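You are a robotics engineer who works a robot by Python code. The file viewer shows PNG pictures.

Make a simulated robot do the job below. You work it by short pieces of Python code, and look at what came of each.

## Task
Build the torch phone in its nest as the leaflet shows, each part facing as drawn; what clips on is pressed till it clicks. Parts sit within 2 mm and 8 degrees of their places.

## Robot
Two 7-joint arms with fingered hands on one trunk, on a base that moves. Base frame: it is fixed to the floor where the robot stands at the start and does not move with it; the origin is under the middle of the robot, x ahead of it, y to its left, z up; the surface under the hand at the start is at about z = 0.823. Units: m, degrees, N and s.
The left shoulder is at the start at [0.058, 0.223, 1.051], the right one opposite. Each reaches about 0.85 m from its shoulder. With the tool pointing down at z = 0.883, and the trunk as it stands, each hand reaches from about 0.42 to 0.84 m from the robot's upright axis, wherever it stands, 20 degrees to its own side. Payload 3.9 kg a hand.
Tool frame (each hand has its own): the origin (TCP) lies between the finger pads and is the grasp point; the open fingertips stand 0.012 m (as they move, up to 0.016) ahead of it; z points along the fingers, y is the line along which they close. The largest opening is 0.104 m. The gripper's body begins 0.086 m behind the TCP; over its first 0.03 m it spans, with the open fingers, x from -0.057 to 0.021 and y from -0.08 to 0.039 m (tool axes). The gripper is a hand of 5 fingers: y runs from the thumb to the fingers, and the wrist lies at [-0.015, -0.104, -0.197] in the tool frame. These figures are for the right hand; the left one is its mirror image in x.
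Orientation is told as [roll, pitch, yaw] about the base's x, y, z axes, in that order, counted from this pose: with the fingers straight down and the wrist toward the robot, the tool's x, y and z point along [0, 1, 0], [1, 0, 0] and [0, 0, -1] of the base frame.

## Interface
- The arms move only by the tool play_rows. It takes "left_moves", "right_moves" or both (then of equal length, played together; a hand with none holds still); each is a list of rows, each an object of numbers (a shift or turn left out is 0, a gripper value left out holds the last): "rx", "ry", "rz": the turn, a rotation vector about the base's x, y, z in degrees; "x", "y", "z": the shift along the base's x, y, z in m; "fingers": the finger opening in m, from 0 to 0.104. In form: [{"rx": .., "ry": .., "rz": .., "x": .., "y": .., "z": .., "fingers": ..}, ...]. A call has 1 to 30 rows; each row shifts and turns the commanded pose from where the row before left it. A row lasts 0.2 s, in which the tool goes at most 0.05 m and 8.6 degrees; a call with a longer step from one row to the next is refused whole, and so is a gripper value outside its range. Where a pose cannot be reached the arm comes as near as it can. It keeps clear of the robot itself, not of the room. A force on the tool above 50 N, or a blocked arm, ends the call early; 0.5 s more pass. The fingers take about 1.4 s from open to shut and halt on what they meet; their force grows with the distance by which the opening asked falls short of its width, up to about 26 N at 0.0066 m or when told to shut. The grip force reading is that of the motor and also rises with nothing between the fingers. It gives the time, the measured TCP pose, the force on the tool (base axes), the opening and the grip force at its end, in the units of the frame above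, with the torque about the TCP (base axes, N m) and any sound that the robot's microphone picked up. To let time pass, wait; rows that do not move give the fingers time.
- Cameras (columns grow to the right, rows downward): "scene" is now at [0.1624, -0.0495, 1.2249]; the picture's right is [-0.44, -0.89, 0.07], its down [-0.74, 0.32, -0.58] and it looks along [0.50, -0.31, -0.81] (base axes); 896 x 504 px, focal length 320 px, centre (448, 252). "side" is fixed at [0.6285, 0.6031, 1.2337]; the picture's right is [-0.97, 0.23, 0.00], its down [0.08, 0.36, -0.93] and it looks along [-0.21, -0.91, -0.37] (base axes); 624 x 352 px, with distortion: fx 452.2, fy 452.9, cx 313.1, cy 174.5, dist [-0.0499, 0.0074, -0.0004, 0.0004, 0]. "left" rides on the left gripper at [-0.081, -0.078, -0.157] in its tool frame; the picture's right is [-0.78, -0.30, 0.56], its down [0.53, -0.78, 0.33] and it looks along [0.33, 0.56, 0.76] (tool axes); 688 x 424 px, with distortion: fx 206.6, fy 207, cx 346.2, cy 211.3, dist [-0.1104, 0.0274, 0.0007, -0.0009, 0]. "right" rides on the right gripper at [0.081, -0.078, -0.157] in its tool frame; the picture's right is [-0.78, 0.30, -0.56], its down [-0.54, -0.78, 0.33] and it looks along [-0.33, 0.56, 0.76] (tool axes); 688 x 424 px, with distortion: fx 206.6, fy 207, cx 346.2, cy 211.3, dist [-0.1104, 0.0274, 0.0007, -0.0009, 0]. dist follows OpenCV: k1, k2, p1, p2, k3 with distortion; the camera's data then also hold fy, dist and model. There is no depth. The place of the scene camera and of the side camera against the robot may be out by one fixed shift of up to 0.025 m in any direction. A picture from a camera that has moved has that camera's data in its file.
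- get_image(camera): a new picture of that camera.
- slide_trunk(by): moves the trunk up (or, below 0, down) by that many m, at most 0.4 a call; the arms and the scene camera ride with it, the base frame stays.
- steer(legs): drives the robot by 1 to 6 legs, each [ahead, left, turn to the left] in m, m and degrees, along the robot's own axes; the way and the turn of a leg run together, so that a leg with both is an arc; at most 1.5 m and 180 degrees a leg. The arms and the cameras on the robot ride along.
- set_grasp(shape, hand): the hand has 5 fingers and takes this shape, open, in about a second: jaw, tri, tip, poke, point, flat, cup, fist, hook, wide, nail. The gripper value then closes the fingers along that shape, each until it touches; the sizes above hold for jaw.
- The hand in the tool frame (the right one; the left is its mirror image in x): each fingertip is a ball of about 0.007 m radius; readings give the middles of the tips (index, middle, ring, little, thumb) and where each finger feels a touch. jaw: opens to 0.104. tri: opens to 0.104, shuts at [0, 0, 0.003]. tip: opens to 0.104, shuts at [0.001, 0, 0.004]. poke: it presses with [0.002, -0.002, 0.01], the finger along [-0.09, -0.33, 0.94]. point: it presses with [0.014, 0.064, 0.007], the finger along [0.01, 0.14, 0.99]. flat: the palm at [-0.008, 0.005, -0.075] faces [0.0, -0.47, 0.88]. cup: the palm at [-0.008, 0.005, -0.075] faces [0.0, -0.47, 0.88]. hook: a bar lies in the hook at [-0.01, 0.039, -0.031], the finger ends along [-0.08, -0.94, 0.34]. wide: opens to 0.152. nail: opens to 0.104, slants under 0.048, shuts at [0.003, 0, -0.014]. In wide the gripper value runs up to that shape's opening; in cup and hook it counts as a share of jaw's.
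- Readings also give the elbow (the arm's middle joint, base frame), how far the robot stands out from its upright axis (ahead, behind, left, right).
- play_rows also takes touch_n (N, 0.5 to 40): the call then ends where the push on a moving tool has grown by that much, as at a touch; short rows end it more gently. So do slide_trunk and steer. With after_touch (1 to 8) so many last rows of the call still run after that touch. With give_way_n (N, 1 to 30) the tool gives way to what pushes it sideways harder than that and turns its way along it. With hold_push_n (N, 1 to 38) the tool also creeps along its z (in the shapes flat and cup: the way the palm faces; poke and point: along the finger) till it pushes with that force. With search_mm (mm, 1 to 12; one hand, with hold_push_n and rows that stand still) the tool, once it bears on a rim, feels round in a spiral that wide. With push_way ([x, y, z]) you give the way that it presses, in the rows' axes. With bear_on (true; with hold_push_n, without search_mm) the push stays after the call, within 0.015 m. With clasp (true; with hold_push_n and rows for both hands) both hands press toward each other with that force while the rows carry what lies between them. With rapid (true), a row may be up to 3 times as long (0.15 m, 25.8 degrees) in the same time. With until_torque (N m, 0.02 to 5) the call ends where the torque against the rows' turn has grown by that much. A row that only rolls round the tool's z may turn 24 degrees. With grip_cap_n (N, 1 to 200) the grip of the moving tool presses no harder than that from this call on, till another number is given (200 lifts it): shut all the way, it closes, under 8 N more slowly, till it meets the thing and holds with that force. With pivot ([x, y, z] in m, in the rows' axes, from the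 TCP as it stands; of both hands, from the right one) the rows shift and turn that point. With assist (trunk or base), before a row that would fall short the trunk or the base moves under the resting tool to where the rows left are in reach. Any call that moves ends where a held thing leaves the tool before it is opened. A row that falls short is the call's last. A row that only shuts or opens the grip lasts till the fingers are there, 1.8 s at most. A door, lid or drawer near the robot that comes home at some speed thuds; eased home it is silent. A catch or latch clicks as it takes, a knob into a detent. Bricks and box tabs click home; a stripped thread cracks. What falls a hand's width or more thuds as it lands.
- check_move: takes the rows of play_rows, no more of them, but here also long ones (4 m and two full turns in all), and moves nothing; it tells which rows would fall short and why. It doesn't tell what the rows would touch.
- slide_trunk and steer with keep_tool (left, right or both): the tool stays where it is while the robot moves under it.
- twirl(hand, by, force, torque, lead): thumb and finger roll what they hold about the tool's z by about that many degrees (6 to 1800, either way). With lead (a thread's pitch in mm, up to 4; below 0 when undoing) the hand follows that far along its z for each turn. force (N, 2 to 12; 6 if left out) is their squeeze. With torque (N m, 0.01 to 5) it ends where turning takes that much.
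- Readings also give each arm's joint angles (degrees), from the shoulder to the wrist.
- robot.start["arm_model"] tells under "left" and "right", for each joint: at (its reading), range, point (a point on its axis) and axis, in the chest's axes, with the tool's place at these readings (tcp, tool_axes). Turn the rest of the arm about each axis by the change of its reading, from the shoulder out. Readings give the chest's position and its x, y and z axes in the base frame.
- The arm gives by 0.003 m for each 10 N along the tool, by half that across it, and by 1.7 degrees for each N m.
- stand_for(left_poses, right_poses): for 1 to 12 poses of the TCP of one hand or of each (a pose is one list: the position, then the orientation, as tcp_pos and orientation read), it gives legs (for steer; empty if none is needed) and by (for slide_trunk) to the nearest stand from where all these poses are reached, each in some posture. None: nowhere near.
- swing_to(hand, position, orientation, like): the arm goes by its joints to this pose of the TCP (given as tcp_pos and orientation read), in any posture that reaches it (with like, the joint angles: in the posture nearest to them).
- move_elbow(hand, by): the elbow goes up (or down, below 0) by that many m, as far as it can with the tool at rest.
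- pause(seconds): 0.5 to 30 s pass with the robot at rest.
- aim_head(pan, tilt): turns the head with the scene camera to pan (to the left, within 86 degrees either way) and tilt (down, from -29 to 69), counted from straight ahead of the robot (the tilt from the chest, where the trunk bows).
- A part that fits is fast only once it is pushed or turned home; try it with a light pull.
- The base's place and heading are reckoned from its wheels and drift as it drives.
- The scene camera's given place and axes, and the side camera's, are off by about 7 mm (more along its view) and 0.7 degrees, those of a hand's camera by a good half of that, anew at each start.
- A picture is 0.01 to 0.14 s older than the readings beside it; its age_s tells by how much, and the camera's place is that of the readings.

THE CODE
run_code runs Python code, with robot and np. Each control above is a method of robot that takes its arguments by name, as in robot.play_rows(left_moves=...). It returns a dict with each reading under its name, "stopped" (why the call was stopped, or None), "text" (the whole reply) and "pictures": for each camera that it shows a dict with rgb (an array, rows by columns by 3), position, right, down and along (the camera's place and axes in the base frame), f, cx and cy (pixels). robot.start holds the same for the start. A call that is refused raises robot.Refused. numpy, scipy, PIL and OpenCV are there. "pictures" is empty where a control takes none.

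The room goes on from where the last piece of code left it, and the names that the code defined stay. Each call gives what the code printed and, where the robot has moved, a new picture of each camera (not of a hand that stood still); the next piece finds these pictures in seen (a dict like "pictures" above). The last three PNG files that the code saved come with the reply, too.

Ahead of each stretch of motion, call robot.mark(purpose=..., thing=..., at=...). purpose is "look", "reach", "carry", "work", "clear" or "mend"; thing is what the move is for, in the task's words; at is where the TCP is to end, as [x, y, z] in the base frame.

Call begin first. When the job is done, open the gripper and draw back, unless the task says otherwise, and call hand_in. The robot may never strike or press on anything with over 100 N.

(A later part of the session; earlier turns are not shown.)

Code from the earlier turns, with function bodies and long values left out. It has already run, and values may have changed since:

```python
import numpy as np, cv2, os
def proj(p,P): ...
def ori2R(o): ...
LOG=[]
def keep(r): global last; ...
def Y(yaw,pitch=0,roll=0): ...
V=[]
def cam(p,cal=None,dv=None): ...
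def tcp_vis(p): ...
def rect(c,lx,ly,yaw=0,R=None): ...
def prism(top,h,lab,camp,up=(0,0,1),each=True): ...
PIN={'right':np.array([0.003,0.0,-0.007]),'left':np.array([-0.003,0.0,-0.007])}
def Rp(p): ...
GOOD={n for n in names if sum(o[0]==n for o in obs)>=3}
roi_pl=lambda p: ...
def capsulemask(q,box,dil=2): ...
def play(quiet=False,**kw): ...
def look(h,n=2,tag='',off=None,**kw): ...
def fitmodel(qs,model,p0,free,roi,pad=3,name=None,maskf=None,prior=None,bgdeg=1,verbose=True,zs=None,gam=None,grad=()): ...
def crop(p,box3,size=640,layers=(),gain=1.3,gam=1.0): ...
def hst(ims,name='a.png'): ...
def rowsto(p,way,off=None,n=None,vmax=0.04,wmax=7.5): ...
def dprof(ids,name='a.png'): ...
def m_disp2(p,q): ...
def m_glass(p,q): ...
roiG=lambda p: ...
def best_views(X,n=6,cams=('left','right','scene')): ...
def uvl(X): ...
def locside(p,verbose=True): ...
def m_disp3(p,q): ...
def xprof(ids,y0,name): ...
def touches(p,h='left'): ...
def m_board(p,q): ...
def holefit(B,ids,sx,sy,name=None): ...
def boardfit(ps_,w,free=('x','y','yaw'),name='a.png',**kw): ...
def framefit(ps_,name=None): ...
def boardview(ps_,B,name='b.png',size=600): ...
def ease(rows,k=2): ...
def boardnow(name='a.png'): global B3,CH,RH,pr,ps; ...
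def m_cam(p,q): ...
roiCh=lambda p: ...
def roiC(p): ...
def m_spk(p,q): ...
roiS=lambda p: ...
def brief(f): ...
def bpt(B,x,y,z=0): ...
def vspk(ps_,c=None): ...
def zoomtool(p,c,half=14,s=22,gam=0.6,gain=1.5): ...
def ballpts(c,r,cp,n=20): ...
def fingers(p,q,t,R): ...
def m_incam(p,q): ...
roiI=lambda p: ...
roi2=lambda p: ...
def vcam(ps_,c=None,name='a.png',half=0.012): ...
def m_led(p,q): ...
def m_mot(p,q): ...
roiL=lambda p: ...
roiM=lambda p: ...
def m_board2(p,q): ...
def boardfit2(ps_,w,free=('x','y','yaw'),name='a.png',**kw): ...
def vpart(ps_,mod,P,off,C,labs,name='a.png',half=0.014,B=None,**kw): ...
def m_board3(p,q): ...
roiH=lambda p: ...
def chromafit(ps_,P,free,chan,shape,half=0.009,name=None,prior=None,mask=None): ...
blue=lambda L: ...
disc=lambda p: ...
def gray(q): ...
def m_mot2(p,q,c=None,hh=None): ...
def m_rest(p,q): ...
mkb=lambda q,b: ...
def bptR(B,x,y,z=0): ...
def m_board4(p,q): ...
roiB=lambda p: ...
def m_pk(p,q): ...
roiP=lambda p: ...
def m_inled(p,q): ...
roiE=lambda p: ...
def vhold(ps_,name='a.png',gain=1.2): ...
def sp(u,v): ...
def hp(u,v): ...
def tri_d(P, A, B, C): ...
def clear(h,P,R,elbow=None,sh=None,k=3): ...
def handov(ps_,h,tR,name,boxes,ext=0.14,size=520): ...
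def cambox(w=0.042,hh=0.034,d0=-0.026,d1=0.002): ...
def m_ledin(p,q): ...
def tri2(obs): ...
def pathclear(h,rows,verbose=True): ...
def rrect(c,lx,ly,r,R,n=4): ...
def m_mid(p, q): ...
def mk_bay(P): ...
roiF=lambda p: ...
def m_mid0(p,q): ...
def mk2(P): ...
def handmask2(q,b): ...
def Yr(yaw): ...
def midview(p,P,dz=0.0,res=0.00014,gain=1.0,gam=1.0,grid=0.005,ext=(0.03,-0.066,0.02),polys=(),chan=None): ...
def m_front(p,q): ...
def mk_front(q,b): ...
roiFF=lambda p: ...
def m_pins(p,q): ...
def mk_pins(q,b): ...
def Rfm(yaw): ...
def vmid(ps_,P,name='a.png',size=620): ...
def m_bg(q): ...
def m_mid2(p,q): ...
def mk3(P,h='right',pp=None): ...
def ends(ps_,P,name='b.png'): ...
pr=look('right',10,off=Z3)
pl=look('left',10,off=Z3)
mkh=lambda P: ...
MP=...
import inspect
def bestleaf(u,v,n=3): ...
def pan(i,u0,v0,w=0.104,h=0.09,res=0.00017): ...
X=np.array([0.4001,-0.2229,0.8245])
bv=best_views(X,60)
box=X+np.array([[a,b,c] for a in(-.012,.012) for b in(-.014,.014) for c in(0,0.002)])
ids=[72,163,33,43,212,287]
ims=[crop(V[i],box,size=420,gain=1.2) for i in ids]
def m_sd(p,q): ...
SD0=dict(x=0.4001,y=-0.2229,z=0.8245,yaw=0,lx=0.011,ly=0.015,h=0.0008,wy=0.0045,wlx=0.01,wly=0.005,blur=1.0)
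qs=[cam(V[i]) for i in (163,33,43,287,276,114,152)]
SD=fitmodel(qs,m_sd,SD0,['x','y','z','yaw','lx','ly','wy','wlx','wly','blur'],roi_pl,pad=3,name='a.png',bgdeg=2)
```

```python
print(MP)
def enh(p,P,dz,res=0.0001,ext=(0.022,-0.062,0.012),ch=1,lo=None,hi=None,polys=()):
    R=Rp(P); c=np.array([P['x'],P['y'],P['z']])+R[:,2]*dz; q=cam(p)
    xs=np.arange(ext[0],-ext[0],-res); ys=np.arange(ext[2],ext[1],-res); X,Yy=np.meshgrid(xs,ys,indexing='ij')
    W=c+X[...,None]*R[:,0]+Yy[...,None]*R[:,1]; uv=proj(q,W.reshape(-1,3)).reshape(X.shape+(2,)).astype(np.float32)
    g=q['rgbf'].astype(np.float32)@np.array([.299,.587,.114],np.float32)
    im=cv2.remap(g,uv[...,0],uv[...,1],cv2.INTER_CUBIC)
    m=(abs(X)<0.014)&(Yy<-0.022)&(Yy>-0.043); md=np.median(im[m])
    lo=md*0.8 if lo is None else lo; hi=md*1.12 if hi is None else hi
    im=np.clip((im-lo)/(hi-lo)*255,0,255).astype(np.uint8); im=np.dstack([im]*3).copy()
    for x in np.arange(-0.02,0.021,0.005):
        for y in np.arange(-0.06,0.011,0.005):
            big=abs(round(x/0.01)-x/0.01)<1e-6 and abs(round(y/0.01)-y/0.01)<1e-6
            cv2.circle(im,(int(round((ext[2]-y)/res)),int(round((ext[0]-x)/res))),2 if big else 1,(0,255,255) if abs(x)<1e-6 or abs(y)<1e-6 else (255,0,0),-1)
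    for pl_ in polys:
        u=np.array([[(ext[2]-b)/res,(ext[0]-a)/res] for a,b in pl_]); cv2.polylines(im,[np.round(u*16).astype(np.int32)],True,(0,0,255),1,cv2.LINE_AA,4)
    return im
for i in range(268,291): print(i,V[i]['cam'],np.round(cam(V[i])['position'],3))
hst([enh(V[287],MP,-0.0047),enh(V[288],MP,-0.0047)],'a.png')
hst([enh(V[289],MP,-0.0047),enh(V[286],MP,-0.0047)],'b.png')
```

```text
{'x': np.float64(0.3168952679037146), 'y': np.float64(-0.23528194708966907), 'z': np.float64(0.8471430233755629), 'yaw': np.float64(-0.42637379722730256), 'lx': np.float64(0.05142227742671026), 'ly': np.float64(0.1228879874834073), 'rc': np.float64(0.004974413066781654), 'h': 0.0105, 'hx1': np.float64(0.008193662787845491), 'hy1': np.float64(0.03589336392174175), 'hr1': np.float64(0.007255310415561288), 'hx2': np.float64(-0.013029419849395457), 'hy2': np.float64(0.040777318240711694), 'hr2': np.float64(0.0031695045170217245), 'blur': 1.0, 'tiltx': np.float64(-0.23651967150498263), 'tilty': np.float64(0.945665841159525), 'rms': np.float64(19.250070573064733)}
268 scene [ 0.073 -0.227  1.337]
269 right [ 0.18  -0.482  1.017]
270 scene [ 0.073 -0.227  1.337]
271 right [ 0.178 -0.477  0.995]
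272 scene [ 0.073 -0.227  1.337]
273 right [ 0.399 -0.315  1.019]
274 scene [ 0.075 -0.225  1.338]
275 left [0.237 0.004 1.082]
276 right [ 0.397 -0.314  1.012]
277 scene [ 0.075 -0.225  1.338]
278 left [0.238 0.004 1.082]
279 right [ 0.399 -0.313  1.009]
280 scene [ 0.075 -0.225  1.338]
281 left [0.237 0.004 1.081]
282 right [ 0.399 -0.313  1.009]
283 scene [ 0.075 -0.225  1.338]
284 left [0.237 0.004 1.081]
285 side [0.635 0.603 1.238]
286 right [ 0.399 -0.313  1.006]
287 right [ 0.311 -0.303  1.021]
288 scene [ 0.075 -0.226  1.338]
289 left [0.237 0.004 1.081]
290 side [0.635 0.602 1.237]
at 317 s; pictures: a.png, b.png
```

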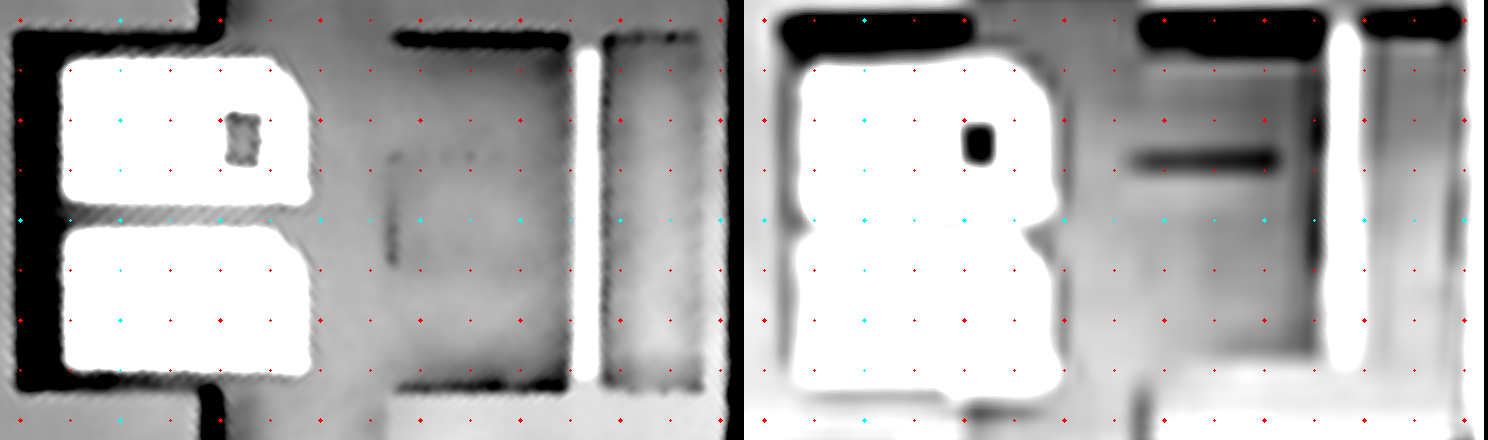

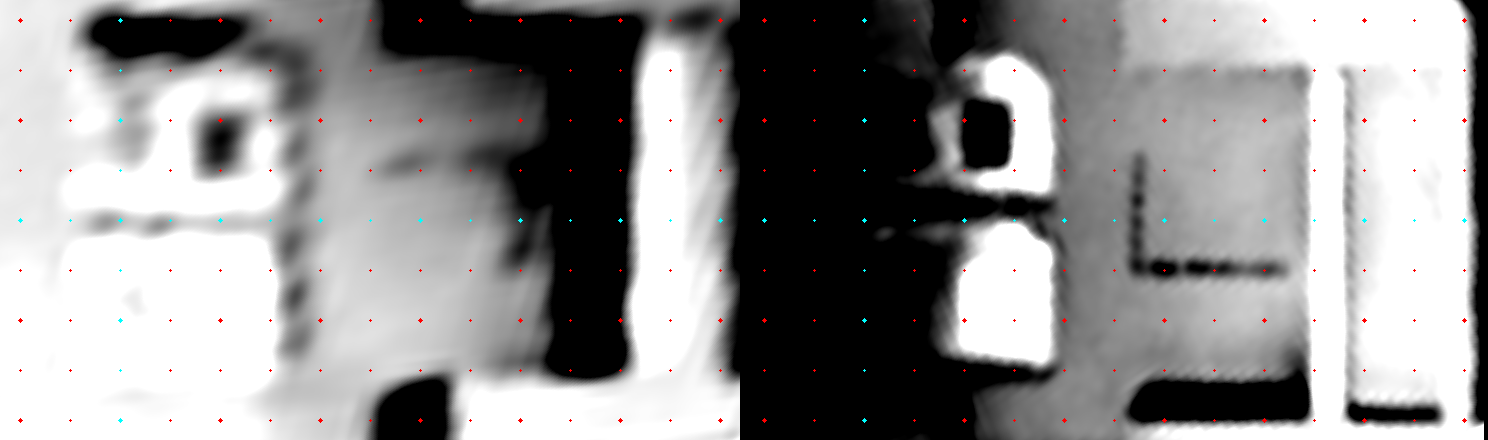

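```python
print(last['left_fingertips'],last['left_finger_gap']); print(last['right_fingertips'],last['right_finger_gap'])
T={}
for r in LOG:
    for h in('left','right'):
        if h+'_fingertips' in r:
            t=np.array(r[h+'_fingertips']); 
            if t[2][2]<-0.02: T[(h,round(r[h+'_finger_gap'],3))]=np.round(t*1e3).astype(int).tolist()
for k in sorted(T): print(k,T[k])
print(PIN)
```

```text
[[-0.0032, 0.0123, -0.0129], [0.0091, -0.0044, -0.0475], [0.025, -0.0059, -0.056], [0.0367, -0.0074, -0.0622], [-0.0015, -0.0141, -0.0155]] 0.0124
[[0.0005, 0.0572, 0.0019], [-0.0089, -0.0039, -0.0417], [-0.0243, -0.0073, -0.0555], [-0.0357, -0.0083, -0.0619], [-0.0003, -0.0588, 0.0019]] 0.0924
('left', 0.0) [[-4, 5, -13], [9, -4, -53], [25, -6, -60], [36, -7, -66], [-2, -11, -15]]
('left', 0.001) [[-4, 6, -13], [9, -4, -53], [25, -6, -60], [36, -7, -66], [-2, -11, -15]]
('left', 0.002) [[-5, 8, -13], [9, -4, -53], [26, -6, -61], [36, -7, -66], [-2, -12, -15]]
('left', 0.003) [[-4, 6, -14], [9, -4, -53], [25, -7, -61], [37, -7, -66], [-2, -12, -15]]
('left', 0.004) [[-5, 7, -13], [9, -3, -54], [25, -6, -59], [36, -7, -68], [-3, -14, -15]]
('left', 0.006) [[-2, 10, -13], [9, -4, -48], [25, -6, -56], [36, -8, -64], [-2, -11, -15]]
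('left', 0.009) [[-4, 13, -14], [8, -3, -47], [25, -8, -55], [36, -8, -62], [-4, -12, -15]]
('left', 0.01) [[-4, 12, -13], [9, -5, -49], [25, -7, -55], [37, -8, -62], [-3, -14, -15]]
('left', 0.011) [[-3, 12, -13], [9, -4, -48], [25, -6, -56], [37, -7, -62], [-2, -14, -15]]
('left', 0.012) [[-3, 12, -13], [9, -4, -48], [25, -6, -56], [37, -7, -62], [-2, -14, -16]]
('left', 0.013) [[-3, 14, -13], [9, -5, -49], [24, -7, -54], [37, -8, -62], [-1, -15, -16]]
('left', 0.015) [[-3, 15, -13], [9, -4, -48], [25, -7, -55], [36, -8, -62], [-4, -16, -15]]
('left', 0.016) [[-4, 15, -14], [8, -3, -47], [25, -8, -55], [36, -8, -62], [-3, -16, -15]]
('left', 0.018) [[-3, 16, -14], [8, -4, -47], [25, -8, -56], [36, -8, -61], [-2, -17, -16]]
('left', 0.023) [[-3, 19, -14], [9, -4, -47], [25, -7, -55], [36, -8, -62], [-2, -20, -14]]
('left', 0.03) [[-2, 22, -14], [9, -4, -47], [25, -7, -55], [36, -8, -62], [-3, -23, -15]]
('left', 0.035) [[-2, 24, -14], [9, -4, -53], [25, -7, -62], [36, -7, -68], [-2, -28, -14]]
('left', 0.041) [[-1, 27, -14], [9, -4, -53], [25, -6, -62], [37, -7, -66], [-1, -28, -14]]
('left', 0.042) [[-1, 28, -14], [8, -4, -47], [25, -7, -57], [36, -8, -62], [-1, -29, -14]]
('left', 0.043) [[-1, 28, -14], [8, -4, -47], [25, -7, -57], [36, -8, -62], [-2, -30, -14]]
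('left', 0.045) [[-1, 30, -14], [9, -5, -48], [25, -7, -55], [36, -9, -62], [-1, -30, -13]]
('left', 0.046) [[-1, 28, -14], [8, -4, -47], [25, -7, -57], [36, -8, -62], [-1, -34, -14]]
('left', 0.047) [[-1, 30, -14], [10, -4, -46], [24, -7, -56], [36, -8, -62], [0, -30, -15]]
('left', 0.049) [[-1, 31, -13], [9, -4, -47], [24, -8, -56], [36, -8, -62], [-1, -31, -14]]
('left', 0.06) [[0, 37, -5], [9, -4, -47], [25, -7, -55], [37, -8, -61], [0, -38, -6]]
('left', 0.092) [[0, 58, 1], [8, -4, -47], [25, -7, -55], [36, -8, -62], [0, -56, 3]]
('left', 0.103) [[-1, 57, 2], [9, -5, -45], [26, -7, -50], [37, -11, -56], [0, -58, 3]]
('left', 0.104) [[-2, 58, 2], [9, -4, -47], [25, -7, -55], [37, -8, -61], [0, -60, 2]]
('right', 0.0) [[1, 2, 3], [-9, -5, -48], [-24, -7, -55], [-38, -9, -62], [6, -3, -41]]
('right', 0.002) [[4, 5, -16], [-9, -3, -56], [-25, -5, -63], [-37, -6, -68], [3, -11, -15]]
('right', 0.003) [[5, 7, -14], [-9, -3, -54], [-25, -5, -62], [-36, -7, -66], [2, -12, -15]]
('right', 0.004) [[4, 8, -13], [-9, -4, -47], [-25, -7, -56], [-36, -8, -62], [2, -11, -15]]
('right', 0.013) [[3, 14, -14], [-8, -4, -52], [-24, -6, -60], [-36, -8, -66], [2, -16, -15]]
('right', 0.016) [[2, 16, -13], [-8, -4, -47], [-24, -7, -56], [-36, -8, -62], [3, -16, -15]]
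('right', 0.017) [[3, 16, -13], [-9, -4, -47], [-25, -7, -56], [-36, -8, -62], [2, -16, -15]]
('right', 0.018) [[4, 16, -14], [-9, -4, -47], [-25, -7, -56], [-36, -8, -62], [2, -16, -15]]
('right', 0.021) [[2, 18, -12], [-9, -4, -47], [-25, -7, -56], [-36, -9, -62], [2, -19, -15]]
('right', 0.024) [[2, 17, -13], [-10, -4, -48], [-24, -8, -56], [-36, -8, -62], [2, -22, -15]]
('right', 0.027) [[2, 21, -15], [-9, -4, -47], [-24, -8, -57], [-37, -8, -62], [2, -21, -15]]
('right', 0.029) [[2, 21, -13], [-8, -3, -53], [-25, -6, -59], [-36, -7, -66], [2, -25, -14]]
('right', 0.03) [[2, 21, -13], [-8, -4, -54], [-25, -6, -59], [-36, -7, -66], [2, -25, -14]]
('right', 0.035) [[1, 26, -12], [-8, -2, -59], [-24, -4, -66], [-37, -6, -71], [0, -27, -16]]
('right', 0.036) [[1, 24, -12], [-8, -2, -59], [-24, -4, -66], [-37, -6, -71], [0, -27, -15]]
('right', 0.037) [[2, 25, -13], [-8, -3, -57], [-25, -6, -64], [-37, -6, -69], [0, -27, -15]]
('right', 0.038) [[2, 27, -14], [-9, -3, -56], [-25, -5, -64], [-37, -6, -69], [2, -26, -15]]
('right', 0.039) [[9, 28, 4], [-10, 27, 4], [-25, -4, -66], [-36, -6, -70], [0, -29, 3]]
('right', 0.04) [[1, 27, -14], [-8, -4, -52], [-25, -8, -59], [-36, -8, -65], [2, -26, -15]]
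('right', 0.042) [[9, 27, 4], [-9, 27, 3], [-25, -4, -66], [-36, -6, -70], [0, -30, 3]]
('right', 0.043) [[9, 31, 4], [-8, 28, 4], [-25, -4, -66], [-37, -6, -69], [0, -31, 3]]
('right', 0.044) [[9, 31, 4], [-9, 29, 4], [-24, -7, -59], [-36, -7, -66], [0, -31, 3]]
('right', 0.045) [[0, 29, 4], [-9, -3, -57], [-25, -6, -64], [-37, -6, -69], [0, -32, 2]]
('right', 0.047) [[0, 30, 4], [-9, -4, -49], [-25, -7, -57], [-36, -8, -62], [1, -33, 3]]
('right', 0.048) [[1, 32, -14], [-9, -5, -48], [-24, -7, -55], [-37, -8, -62], [1, -31, -14]]
('right', 0.06) [[9, 38, 4], [-9, 36, 4], [-25, -6, -61], [-36, -8, -64], [1, -39, 2]]
('right', 0.061) [[8, 39, 4], [-10, 36, 4], [-25, -6, -57], [-36, -8, -63], [0, -36, 3]]
('right', 0.062) [[9, 38, 4], [-9, 38, 3], [-24, -7, -56], [-36, -8, -62], [1, -39, 2]]
('right', 0.067) [[0, 40, 4], [-9, -4, -47], [-25, -7, -55], [-37, -9, -63], [0, -40, 3]]
('right', 0.07) [[0, 41, 4], [-9, -4, -49], [-25, -7, -56], [-36, -8, -62], [0, -43, 3]]
('right', 0.073) [[0, 42, 4], [-9, -4, -47], [-25, -7, -56], [-35, -8, -62], [0, -45, 2]]
('right', 0.091) [[1, 58, 2], [-9, -4, -47], [-25, -7, -56], [-36, -9, -62], [0, -61, 1]]
('right', 0.092) [[0, 57, 2], [-9, -4, -42], [-24, -7, -56], [-36, -8, -62], [0, -59, 2]]
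('right', 0.097) [[8, 57, 3], [-9, 57, 4], [-25, -7, -56], [-36, -8, -62], [0, -59, 2]]
('right', 0.098) [[0, 57, 4], [-9, -5, -48], [-24, -7, -55], [-38, -9, -62], [0, -56, 3]]
('right', 0.102) [[1, 57, 3], [-9, -4, -45], [-25, -7, -52], [-36, -10, -55], [0, -59, 2]]
{'right': array([ 0.003,  0.   , -0.007]), 'left': array([-0.003,  0.   , -0.007])}
at 317 s; pictures: none, as the robot has not moved
```

```python
OFFC=np.array([0.0025,-0.0005,-0.0065])
R88=Y(88)
tgt=np.array([0.40045,-0.22258,0.8305])
robot.mark(purpose='reach',thing='SD card',at=[0.403,-0.222,0.817])
rows=rowsto(pr,[(tgt+[0,0,0.020],R88,0.022)],off=OFFC,n=4)
t_,R_=tcp_vis(pr)
rows+= [dict(z=-0.008),dict(z=-0.007),dict(z=-0.005)]
r=play(right_moves=rows,grip_cap_n=5)
pr=look('right',off=OFFC)
e=fitmodel([cam(pr)],m_sd,dict(SD),['x','y','yaw'],roi_pl,pad=3,bgdeg=2,maskf=capsulemask,name='b.png')
box=np.array([0.4005,-0.2226,0.8245])+np.array([[a,b,c] for a in(-.02,.02) for b in(-.035,.035) for c in(0,0.02)])
hst([crop(pr,box,size=700)],'a.png')
```

```text
t=318.6 stopped=None
 right pos [0.4003, -0.217, 0.8244] ori [0.2, -0.3, 88.6] F [-0.6, -0.5, 0.0] meanF None gap 0.0254 grip 4.6
   tips [0.0021, 0.0195, -0.0145] [0.0026, -0.0221, -0.0154] touch None
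view 291 right n 3 med 0.06 max 0.22 edges 80 0.08 [-0.17 -0.02 -0.83] [ 1.2 -3.3  1.1] ['screwR', 'covhole', 'covgrill']
  tcp [ 0.4028 -0.2224  0.8245] [0.13, -0.13, 87.95] point [ 0.40032 -0.22285  0.83105] vis-cmd [-0.1 -0.3  0.5]
x=400.32(0.15) y=-222.47(0.10) yaw=2.60(1.53) rms 13.9
at 319 s; pictures: scene, right, side, b.png, a.png
```

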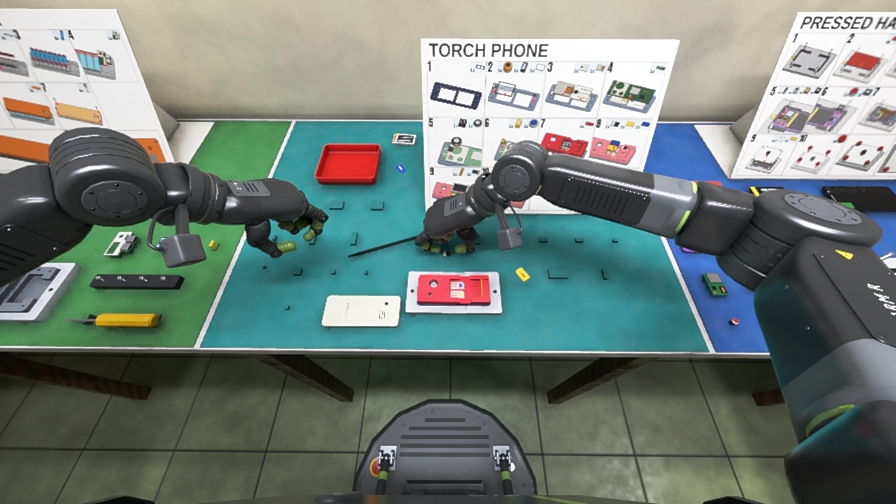

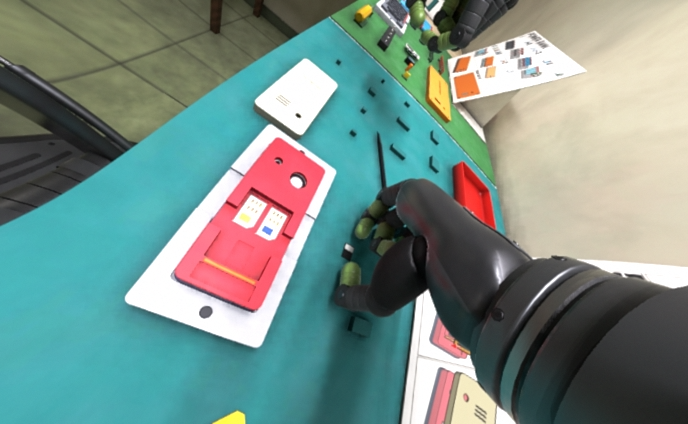

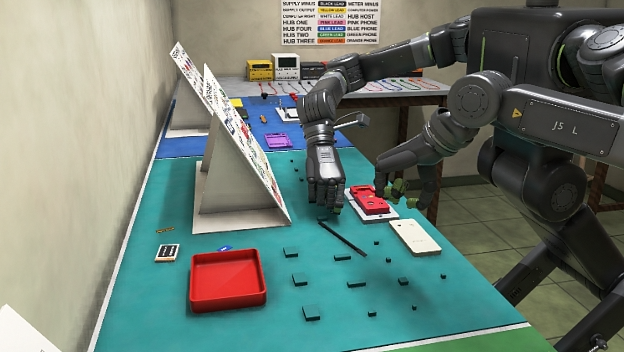

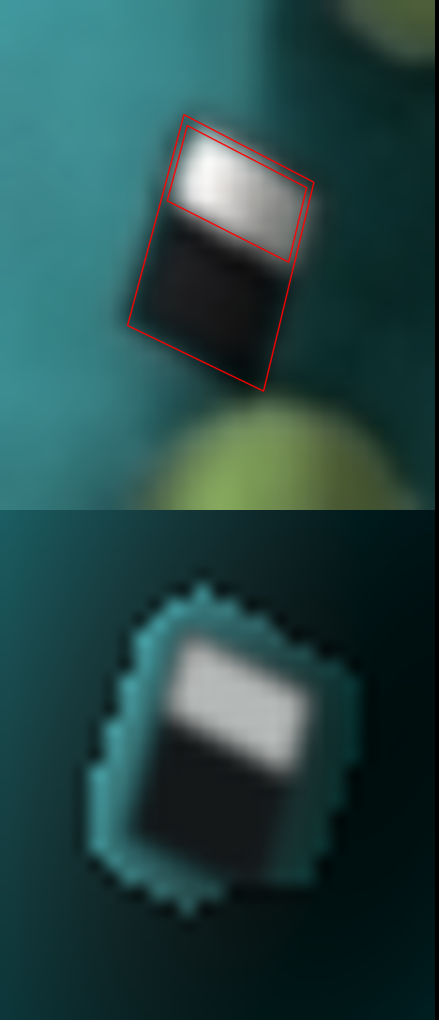

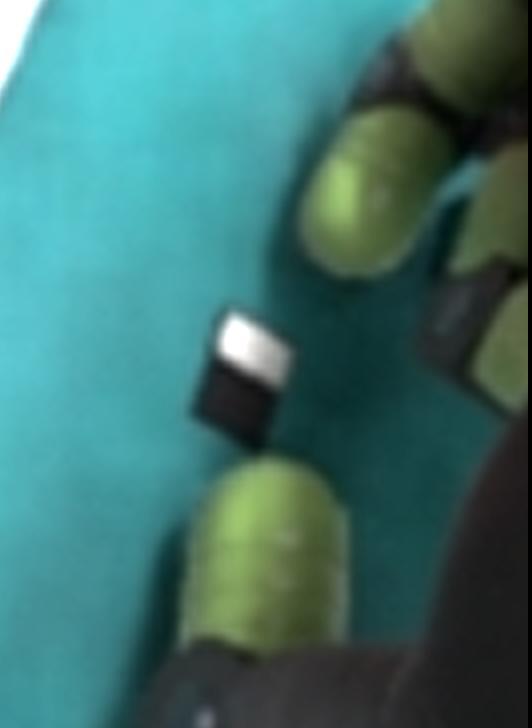

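```python
for k in ('sd',):
    if k in GOOD:
        (GOOD.discard(k) if isinstance(GOOD,set) else GOOD.remove(k))
r=play(right_moves=[dict(z=-0.005,y=0.0003),dict(),dict(),dict(),dict()],hold_push_n=3)
r=play(right_moves=[dict(fingers=0.0),dict(),dict()],hold_push_n=3,grip_cap_n=5)
pr=look('right',off=OFFC)
hst([crop(pr,box,size=700)],'a.png')
```

```text
t=320.2 stopped=None
 right pos [0.4001, -0.2169, 0.8171] ori [0.2, -0.3, 88.6] F [-0.5, -1.3, 3.4] meanF [0.02, -0.37, 1.44] gap 0.0223 grip 0.1
   tips [0.0026, 0.0182, -0.0144] [0.0012, -0.0191, -0.0144] touch [[0.0061, 0.0141, -0.0072], None, None, None, [0.0016, -0.0192, -0.0081]]
t=321.3 stopped=None
 right pos [0.3987, -0.2151, 0.8152] ori [0.1, -0.5, 88.6] F [0.5, 1.4, 1.9] meanF [0.38, 1.94, 3.74] gap 0.0111 grip 5.0
   tips [0.004, 0.0122, -0.0134] [0.0034, -0.0136, -0.0161] touch [[0.004, 0.0059, -0.0079], None, None, None, [-0.0005, -0.0092, -0.0076]]
view 292 right n 3 med 0.09 max 0.25 edges 80 0.08 [-0.2  -0.04 -0.82] [ 1.6 -3.6  1.5] ['screwR', 'covhole', 'covgrill']
  tcp [ 0.4028 -0.2209  0.8164] [0.06, -0.26, 87.91] point [ 0.40031 -0.22133  0.82288] vis-cmd [0. 0. 0.]
at 321 s; pictures: scene, right, side, a.png
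```

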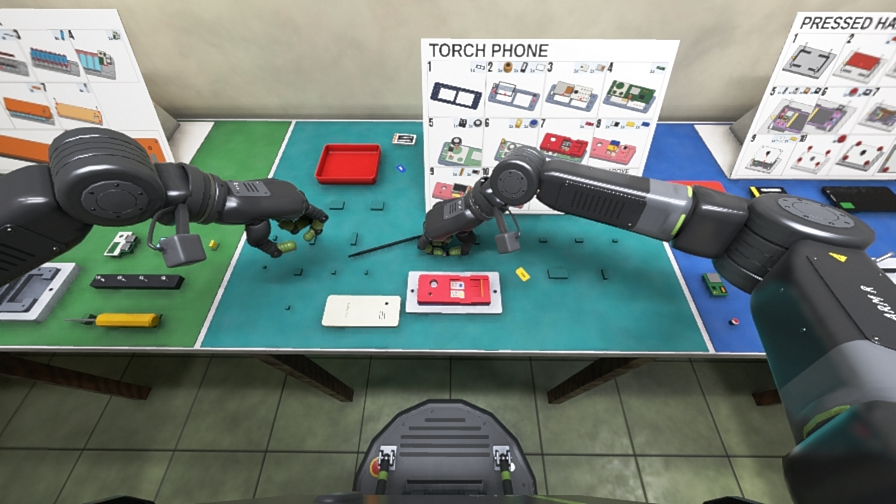

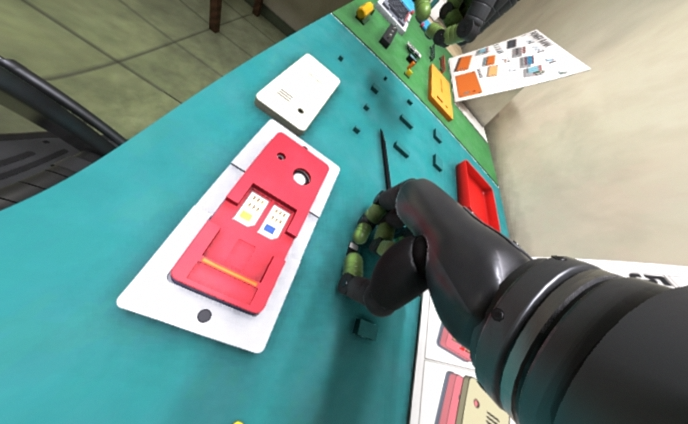

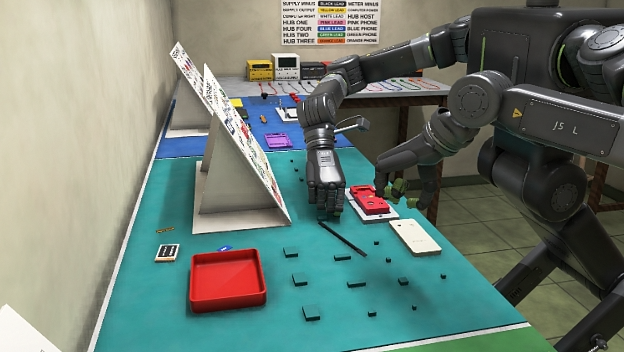

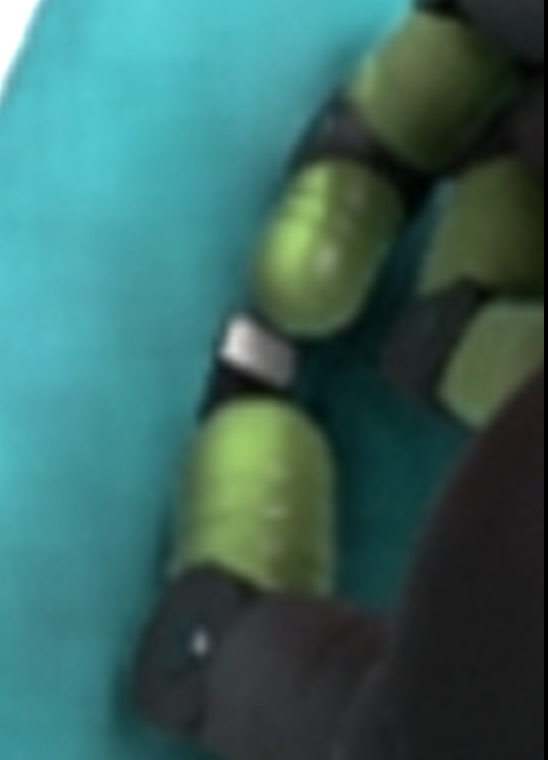

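```python
robot.mark(purpose='carry',thing='SD card',at=[0.320,-0.270,0.842])
r=play(right_moves=[dict(z=0.004),dict(z=0.005)])
pr=look('right',off=OFFC); psn=look('scene')
hst([crop(pr,box,size=700),crop(psn,box,size=700,gain=1.6)],'a.png')
```

```text
t=322.3 stopped=stopped in row 2 (right hand): the held thing left the tool; the commanded pose is now the measured one
 right pos [0.3981, -0.2175, 0.8184] ori [0.1, -0.3, 88.6] F [-0.5, 0.5, -0.8] meanF None gap 0.0 grip 3.1
   tips [0.0038, 0.0054, -0.0136] [0.0038, -0.0085, -0.0142] touch None
 stopped in row 2 (right hand): the held thing left the tool; the commanded pose is now the measured one
view 293 right n 3 med 0.14 max 0.25 edges 80 0.07 [-0.28 -0.03 -0.74] [ 1.4 -3.4 -0. ] ['screwR', 'covhole', 'covgrill']
  tcp [ 0.4024 -0.2224  0.8186] [0.13, -0.09, 87.95] point [ 0.3999  -0.22284  0.82506] vis-cmd [0. 0. 0.]
view 294 scene n 19 med 0.09 max 0.27 edges 80 0.11 [-0.05  0.   -0.85] [ 3.4  1.2 -0.2] ['screwL', 'screwR', 'covhole', 'simY', 'spudL']
at 322 s; pictures: scene, right, side, a.png
```

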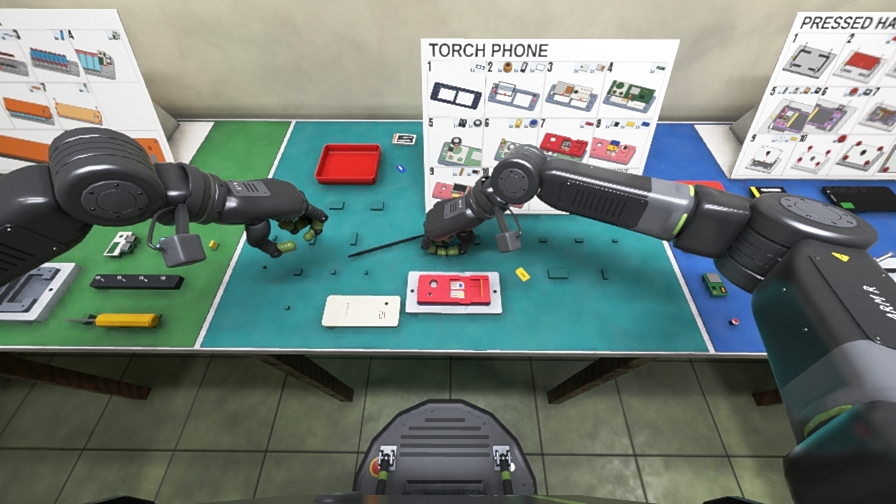

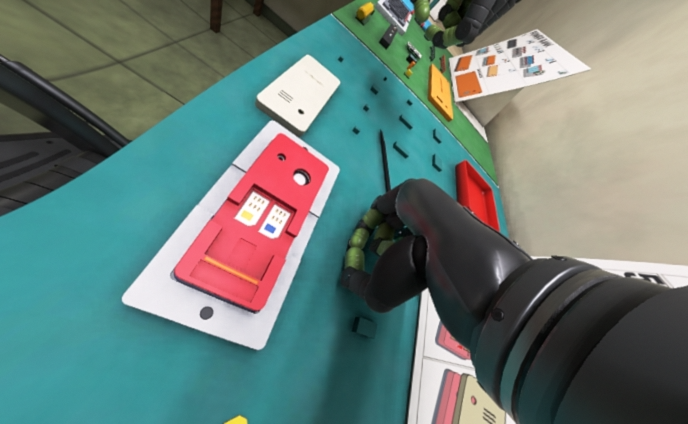

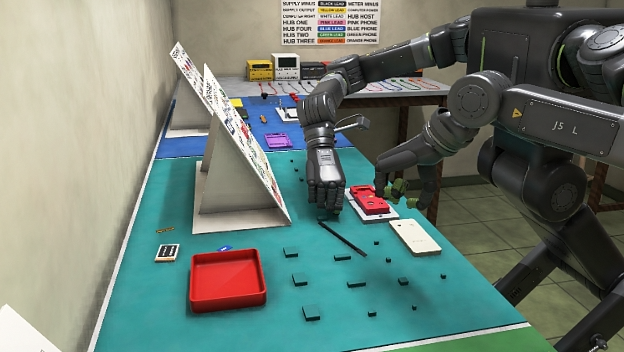

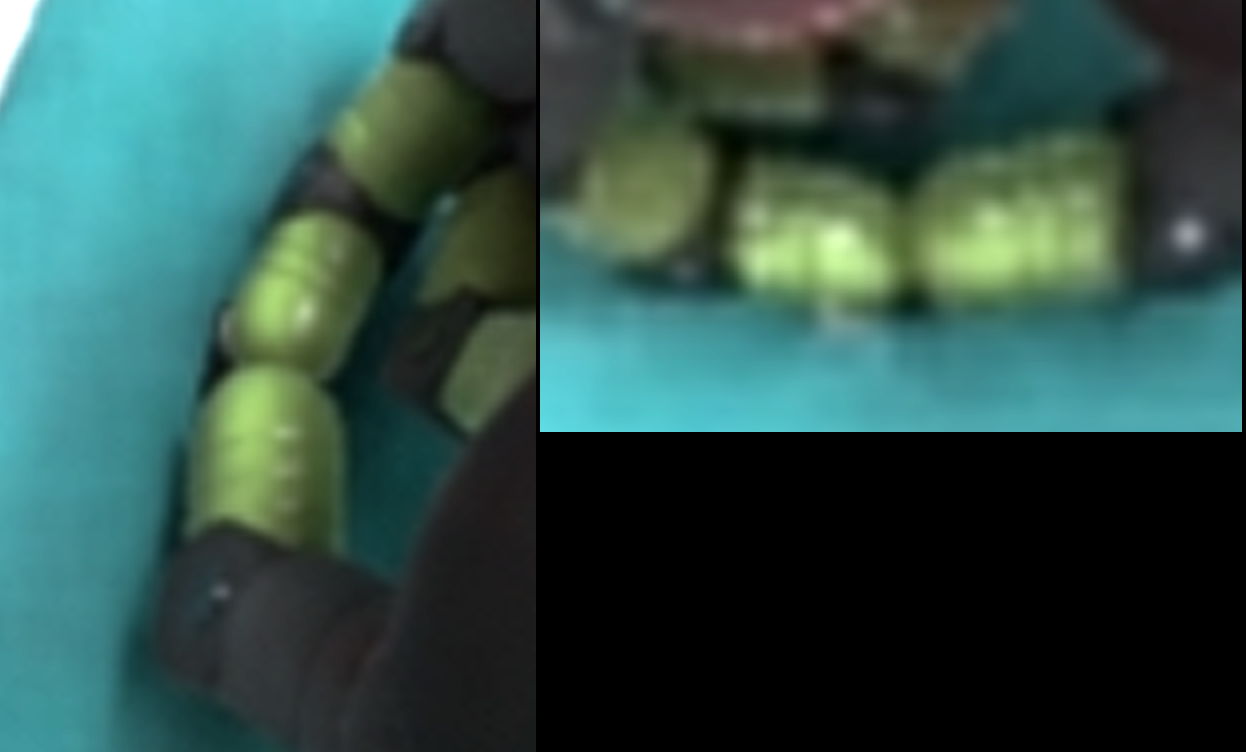

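```python
for h in('right','left'):
    print(h); prev=None
    for r in LOG:
        if h+'_fingertips' not in r: continue
        t=np.array(r[h+'_fingertips']); T=r.get(h+'_touch')
        if T and t[0][2]<-0.008 and (T[0] or T[4]):
            s='%.1f gap %.1f grip %.1f Fz %.1f z %.1f ori %s'%(r['time_s'],r[h+'_finger_gap']*1e3,r[h+'_gripper_force'],r[h+'_force'][2],r[h+'_tcp_pos'][2]*1e3,np.round(r[h+'_orientation'][:2]).astype(int).tolist())
            for k in(0,4): s+=' | '+('%s d %s'%(np.round(np.array(T[k])*1e3,1).tolist(),np.round((np.array(T[k])-t[k])*1e3,1).tolist()) if T[k] else '-')
            if r[h+'_force'][2]>1.2: print(s)
```

```text
right
19.1 gap 4.5 grip 0.5 Fz 3.2 z 815.9 ori [0, 0] | [5.4, 8.3, -6.7] d [1.6, 0.5, 6.1] | [1.8, -5.1, -10.9] d [-0.5, 5.5, 3.9]
20.2 gap 3.1 grip 4.9 Fz 3.3 z 815.3 ori [0, 0] | [3.2, 5.1, -7.3] d [-0.1, -2.0, 6.6] | [-0.2, -5.0, -7.8] d [-3.6, 5.8, 7.2]
58.6 gap 28.7 grip 3.1 Fz 2.4 z 828.3 ori [-6, -2] | [-0.9, 17.6, -6.6] d [-2.8, -3.7, 6.6] | [1.7, -20.8, -8.1] d [-0.5, 4.3, 5.5]
160.9 gap 46.7 grip 0.0 Fz 3.3 z 817.2 ori [0, 0] | [3.4, 28.4, -6.4] d [2.5, -3.1, 7.6] | [-2.6, -26.2, -6.3] d [-3.5, 4.5, 7.3]
162.0 gap 40.1 grip 4.7 Fz 3.7 z 816.7 ori [0, 0] | [0.1, 21.8, -6.9] d [-0.9, -5.0, 7.6] | [-2.0, -22.5, -7.2] d [-4.4, 4.0, 7.6]
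168.5 gap 46.6 grip 0.0 Fz 5.2 z 817.6 ori [0, -1] | - | [-2.8, -25.9, -6.1] d [-4.0, 4.7, 9.9]
170.4 gap 36.6 grip 5.9 Fz 4.6 z 817.4 ori [0, -1] | [2.9, 20.6, -8.6] d [0.6, -4.2, 4.5] | [-1.9, -23.0, -7.8] d [-2.3, 4.4, 7.1]
180.6 gap 36.1 grip 6.5 Fz 2.6 z 831.8 ori [-2, -4] | [2.4, 21.8, -6.2] d [1.5, -2.7, 6.3] | [-2.9, -20.7, -6.8] d [-2.9, 6.0, 8.2]
320.2 gap 22.3 grip 0.1 Fz 3.4 z 817.1 ori [0, 0] | [6.1, 14.1, -7.2] d [3.5, -4.1, 7.2] | [1.6, -19.2, -8.1] d [0.4, -0.1, 6.3]
321.3 gap 11.1 grip 5.0 Fz 1.9 z 815.2 ori [0, 0] | [4.0, 5.9, -7.9] d [0.0, -6.3, 5.5] | [-0.5, -9.2, -7.6] d [-3.9, 4.4, 8.5]
left
25.8 gap 0.3 grip 3.0 Fz 1.4 z 857.2 ori [0, 0] | [-2.3, 0.1, -8.4] d [2.4, -5.2, 3.9] | [-3.5, -5.7, -7.6] d [-2.3, 4.8, 7.7]
31.5 gap 0.3 grip 2.9 Fz 1.7 z 827.9 ori [0, 0] | [-4.1, 2.1, -7.2] d [0.6, -3.2, 5.1] | [-2.1, -6.0, -8.0] d [-0.9, 4.5, 7.3]
82.1 gap 34.9 grip 3.4 Fz 1.9 z 829.0 ori [1, 1] | [-0.8, 20.5, -8.4] d [1.3, -3.3, 5.7] | [1.9, -21.2, -6.9] d [3.7, 6.3, 7.0]
141.1 gap 42.4 grip 0.0 Fz 2.0 z 828.9 ori [0, -2] | - | [1.9, -27.8, -7.0] d [2.3, 0.5, 8.2]
143.6 gap 46.0 grip 0.1 Fz 4.3 z 835.4 ori [0, -2] | - | [1.8, -30.3, -5.0] d [2.6, 3.5, 8.8]
145.1 gap 42.7 grip 0.0 Fz 5.4 z 831.8 ori [0, -2] | - | [1.2, -23.9, -6.1] d [2.4, 5.5, 9.1]
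188.7 gap 3.0 grip 3.0 Fz 1.8 z 826.5 ori [0, 0] | [-0.3, 2.1, -8.0] d [4.7, -5.5, 5.1] | [-0.2, -6.9, -7.8] d [2.1, 5.2, 7.5]
210.6 gap 10.3 grip 0.1 Fz 9.9 z 833.6 ori [0, 0] | [-7.0, 7.1, -8.9] d [-3.7, -4.0, 5.7] | [-0.1, -7.7, -7.9] d [1.1, 4.0, 8.0]
213.7 gap 10.7 grip 3.0 Fz 13.9 z 829.5 ori [0, -1] | [-6.9, 13.5, -9.1] d [-3.1, 3.3, 7.3] | [-2.3, -12.0, -8.2] d [-0.6, -0.9, 8.7]
230.3 gap 11.5 grip 0.1 Fz 6.9 z 834.4 ori [0, 0] | [-5.7, 12.3, -7.2] d [-2.6, 1.2, 8.6] | -
241.5 gap 0.6 grip 2.5 Fz 2.0 z 835.5 ori [5, -6] | [-0.4, 1.1, -7.8] d [3.1, -4.9, 5.2] | [0.2, -5.9, -8.2] d [2.3, 5.0, 7.2]
242.8 gap 1.3 grip 3.2 Fz 4.7 z 833.7 ori [4, -6] | [-4.0, 2.5, -7.1] d [-0.5, -3.5, 5.9] | [0.3, -6.4, -9.2] d [2.4, 4.5, 6.2]
253.1 gap 12.3 grip 0.0 Fz 6.2 z 833.9 ori [0, 0] | - | [-2.0, -13.4, -8.0] d [-0.4, 0.0, 8.6]
at 322 s; pictures: none, as the robot has not moved
```

```python
print([k for k in V[291].keys()])
tl,Rl=tcp_vis(pl); print(tl)
def toolside(p,t,R,x0=0.0,res=0.00012,ext=(-0.05,0.05,-0.045,0.005),gain=1.5,gam=0.8):
    q=cam(p); ys=np.arange(ext[0],ext[1],res); zs=np.arange(ext[2],ext[3],res); Z,Yy=np.meshgrid(zs,ys,indexing='ij')
    W=t+x0*R[:,0]+Yy[...,None]*R[:,1]+Z[...,None]*R[:,2]; uv=proj(q,W.reshape(-1,3)).reshape(Z.shape+(2,)).astype(np.float32)
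    im=cv2.remap(q['rgbf'].astype(np.float32),uv[...,0],uv[...,1],cv2.INTER_CUBIC)
    im=np.clip(255*(np.clip(im,0,255)/255.)**gam*gain,0,255).astype(np.uint8).copy()
    for y in np.arange(-0.05,0.051,0.005):
        for z in np.arange(-0.045,0.006,0.005):
            cv2.circle(im,(int(round((y-ext[0])/res)),int(round((z-ext[2])/res))),2 if abs(y)<1e-6 or abs(z)<1e-6 else 1,(255,0,0),-1)
    d=R.T@(t-q['position']); print('view dir in tool',np.round(d/np.linalg.norm(d),2),'dist',round(np.linalg.norm(d),3))
    return im
hst([toolside(V[291],tl,Rl,-0.003),toolside(V[292],tl,Rl,-0.003)],'a.png')
hst([toolside(V[287],tl,Rl,-0.003),toolside(V[290],tl,Rl,-0.003)],'b.png')
```

```text
['position', 'right', 'down', 'along', 'f', 'cx', 'cy', 'fy', 'dist', 'model', 'age_s', 'rgb', 'rgbf', 'cam', 'tag', 'rd', 'stand', 'i', 'dv0', 'dv', 'sv', 'ob', 'cov']
[3.49867119e-01 8.16403454e-05 9.28090911e-01]
view dir in tool [ 0.72 -0.67  0.18] dist 0.308
view dir in tool [ 0.73 -0.67  0.15] dist 0.305
view dir in tool [ 0.71 -0.65  0.29] dist 0.319
view dir in tool [-0.83  0.37  0.42] dist 0.734
at 322 s; pictures: a.png, b.png
```

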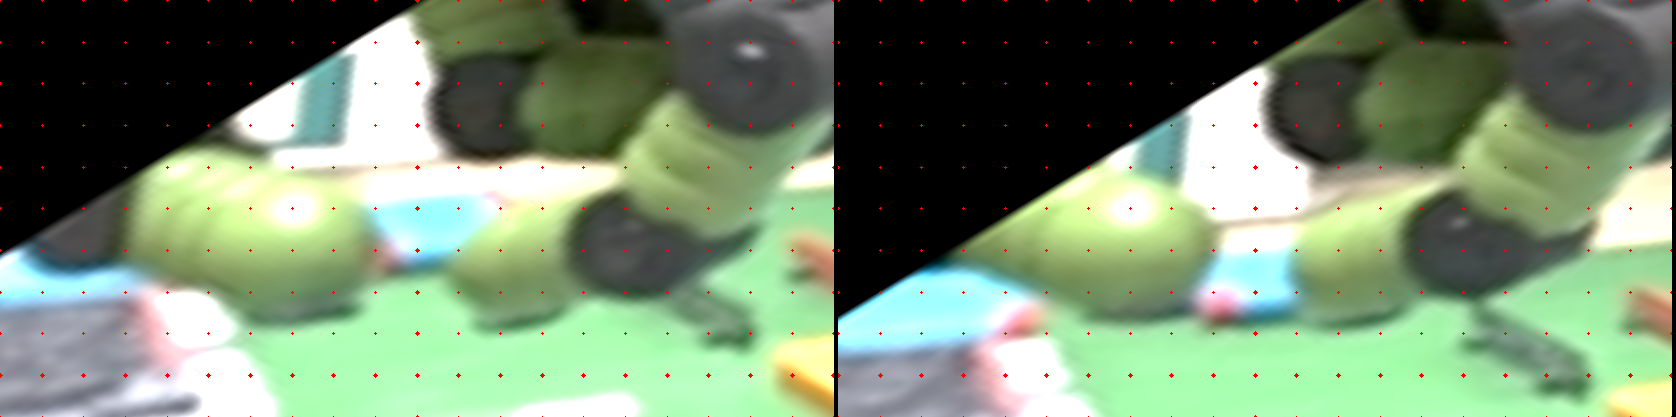

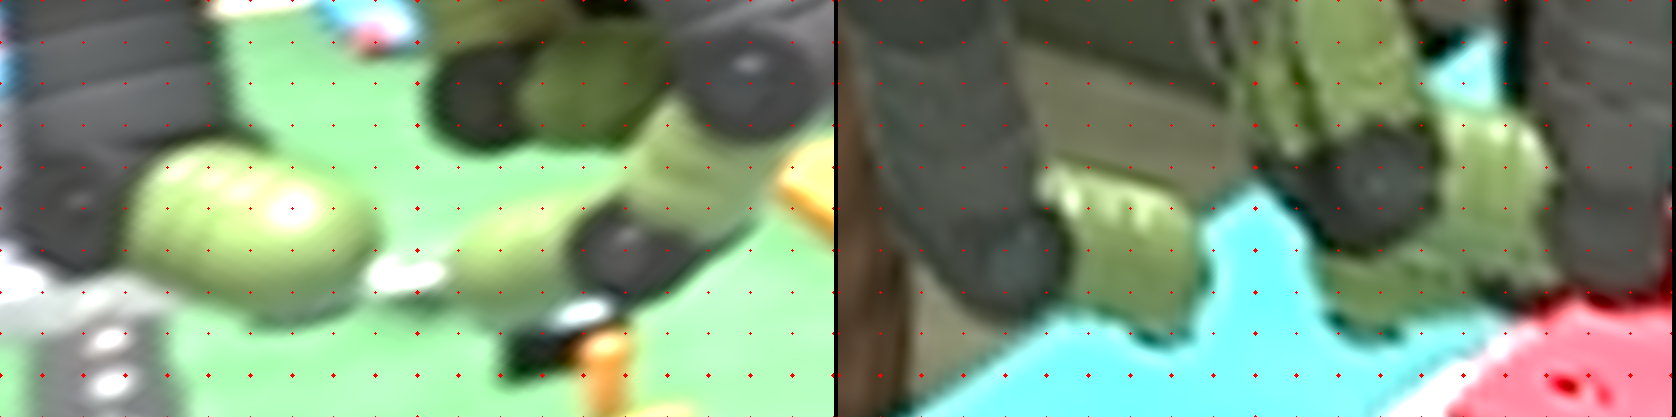

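```python
out=[]
for p in V:
    if p['cam'] not in('left','right'): continue
    h='left' if p['cam']=='right' else 'right'
    rd=p['rd']
    if h+'_tcp_pos' not in rd: continue
    t=np.array(rd[h+'_tcp_pos']); R=ori2R(rd[h+'_orientation']); T=np.array(rd[h+'_fingertips'])
    q=cam(p,None,np.zeros(6))
    for k in(0,4):
        X=t+R@T[k]; d=X-q['position']; D=np.linalg.norm(d)
        if d@q['along']<0.35*D: continue
        uv=proj(q,np.array([X,X+R[:,1]*1e-3,X+R[:,2]*1e-3]))
        if not(12<uv[0,0]<676 and 12<uv[0,1]<412): continue
        dt=R.T@d/D
        out.append((round(float(np.linalg.norm(uv[2]-uv[0])),2),round(float(np.linalg.norm(uv[1]-uv[0])),2),p['i'],h,k,np.round(dt,2).tolist(),round(D,3),rd[h+'_finger_gap'],round(T[k][2],3)))
out.sort(reverse=True)
for o in out[:40]: print(o)
```

```text
(2.47, 4.85, 63, 'right', 4, [-0.51, -0.24, 0.83], np.float64(0.19), 0.0, np.float64(-0.041))
(2.07, 4.25, 65, 'right', 4, [-0.49, -0.24, 0.84], np.float64(0.19), 0.0, np.float64(-0.041))
(1.74, 0.69, 286, 'left', 0, [0.51, -0.84, 0.2], np.float64(0.311), 0.0124, np.float64(-0.013))
(1.67, 0.68, 282, 'left', 0, [0.52, -0.83, 0.21], np.float64(0.311), 0.0124, np.float64(-0.013))
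(1.67, 0.68, 279, 'left', 0, [0.52, -0.83, 0.21], np.float64(0.311), 0.0124, np.float64(-0.013))
(1.6, 0.58, 286, 'left', 4, [0.48, -0.86, 0.18], np.float64(0.334), 0.0124, np.float64(-0.016))
(1.58, 0.66, 276, 'left', 0, [0.52, -0.83, 0.22], np.float64(0.313), 0.0124, np.float64(-0.013))
(1.54, 0.58, 282, 'left', 4, [0.49, -0.85, 0.19], np.float64(0.334), 0.0124, np.float64(-0.016))
(1.54, 0.58, 279, 'left', 4, [0.49, -0.85, 0.19], np.float64(0.334), 0.0124, np.float64(-0.016))
(1.46, 0.56, 276, 'left', 4, [0.49, -0.85, 0.2], np.float64(0.335), 0.0124, np.float64(-0.016))
(1.42, 0.61, 273, 'left', 0, [0.51, -0.83, 0.24], np.float64(0.315), 0.0124, np.float64(-0.013))
(1.33, 0.53, 273, 'left', 4, [0.48, -0.85, 0.21], np.float64(0.338), 0.0124, np.float64(-0.016))
(1.31, 1.02, 57, 'left', 4, [0.68, 0.64, 0.36], np.float64(0.211), 0.049, np.float64(-0.014))
(1.3, 1.03, 55, 'left', 4, [0.69, 0.63, 0.37], np.float64(0.212), 0.049, np.float64(-0.014))
(1.29, 1.02, 56, 'left', 4, [0.68, 0.63, 0.37], np.float64(0.211), 0.049, np.float64(-0.014))
(1.24, 0.99, 52, 'left', 4, [0.67, 0.63, 0.38], np.float64(0.213), 0.049, np.float64(-0.014))
(1.22, 2.92, 53, 'right', 4, [-0.36, -0.26, 0.9], np.float64(0.221), 0.0287, np.float64(-0.014))
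(1.17, 0.75, 292, 'left', 0, [0.75, -0.66, 0.11], np.float64(0.293), 0.0124, np.float64(-0.013))
(1.14, 0.7, 293, 'left', 4, [0.7, -0.7, 0.1], np.float64(0.313), 0.0124, np.float64(-0.016))
(1.13, 0.98, 64, 'left', 4, [0.71, 0.57, 0.42], np.float64(0.235), 0.049, np.float64(-0.014))
(1.13, 0.74, 293, 'left', 0, [0.74, -0.66, 0.12], np.float64(0.294), 0.0124, np.float64(-0.013))
(1.12, 0.98, 66, 'left', 4, [0.72, 0.56, 0.42], np.float64(0.233), 0.049, np.float64(-0.014))
(1.11, 1.05, 61, 'left', 4, [0.71, 0.53, 0.46], np.float64(0.229), 0.049, np.float64(-0.014))
(1.11, 1.05, 59, 'left', 4, [0.71, 0.54, 0.46], np.float64(0.23), 0.049, np.float64(-0.014))
(1.11, 0.69, 291, 'left', 4, [0.7, -0.7, 0.12], np.float64(0.314), 0.0124, np.float64(-0.016))
(1.1, 0.73, 291, 'left', 0, [0.74, -0.66, 0.14], np.float64(0.295), 0.0124, np.float64(-0.013))
(1.07, 2.49, 62, 'right', 0, [-0.45, -0.2, 0.87], np.float64(0.23), 0.0, np.float64(0.003))
(1.06, 2.68, 58, 'right', 4, [-0.35, -0.24, 0.91], np.float64(0.229), 0.0287, np.float64(-0.014))
(1.05, 1.45, 45, 'right', 4, [0.1, -0.54, 0.83], np.float64(0.201), 0.03, np.float64(-0.015))
(1.04, 0.64, 57, 'left', 0, [0.56, 0.77, 0.3], np.float64(0.256), 0.049, np.float64(-0.013))
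(1.03, 0.65, 55, 'left', 0, [0.57, 0.76, 0.31], np.float64(0.256), 0.049, np.float64(-0.013))
(1.03, 0.64, 56, 'left', 0, [0.56, 0.77, 0.31], np.float64(0.255), 0.049, np.float64(-0.013))
(1.02, 0.76, 214, 'right', 4, [-0.83, -0.53, 0.16], np.float64(0.314), 0.0209, np.float64(-0.015))
(1.01, 0.81, 214, 'right', 0, [-0.88, -0.44, 0.18], np.float64(0.297), 0.0209, np.float64(-0.012))
(1.01, 0.77, 212, 'right', 4, [-0.84, -0.53, 0.16], np.float64(0.311), 0.0209, np.float64(-0.015))
(1.0, 0.81, 212, 'right', 0, [-0.88, -0.43, 0.17], np.float64(0.294), 0.0209, np.float64(-0.012))
(0.99, 0.63, 52, 'left', 0, [0.56, 0.76, 0.32], np.float64(0.258), 0.049, np.float64(-0.013))
(0.98, 2.33, 63, 'right', 0, [-0.44, -0.18, 0.88], np.float64(0.228), 0.0, np.float64(0.002))
(0.93, 0.65, 64, 'left', 0, [0.61, 0.71, 0.36], np.float64(0.276), 0.049, np.float64(-0.013))
(0.92, 0.68, 211, 'right', 4, [-0.82, -0.55, 0.15], np.float64(0.354), 0.0209, np.float64(-0.015))
at 322 s; pictures: none, as the robot has not moved
```

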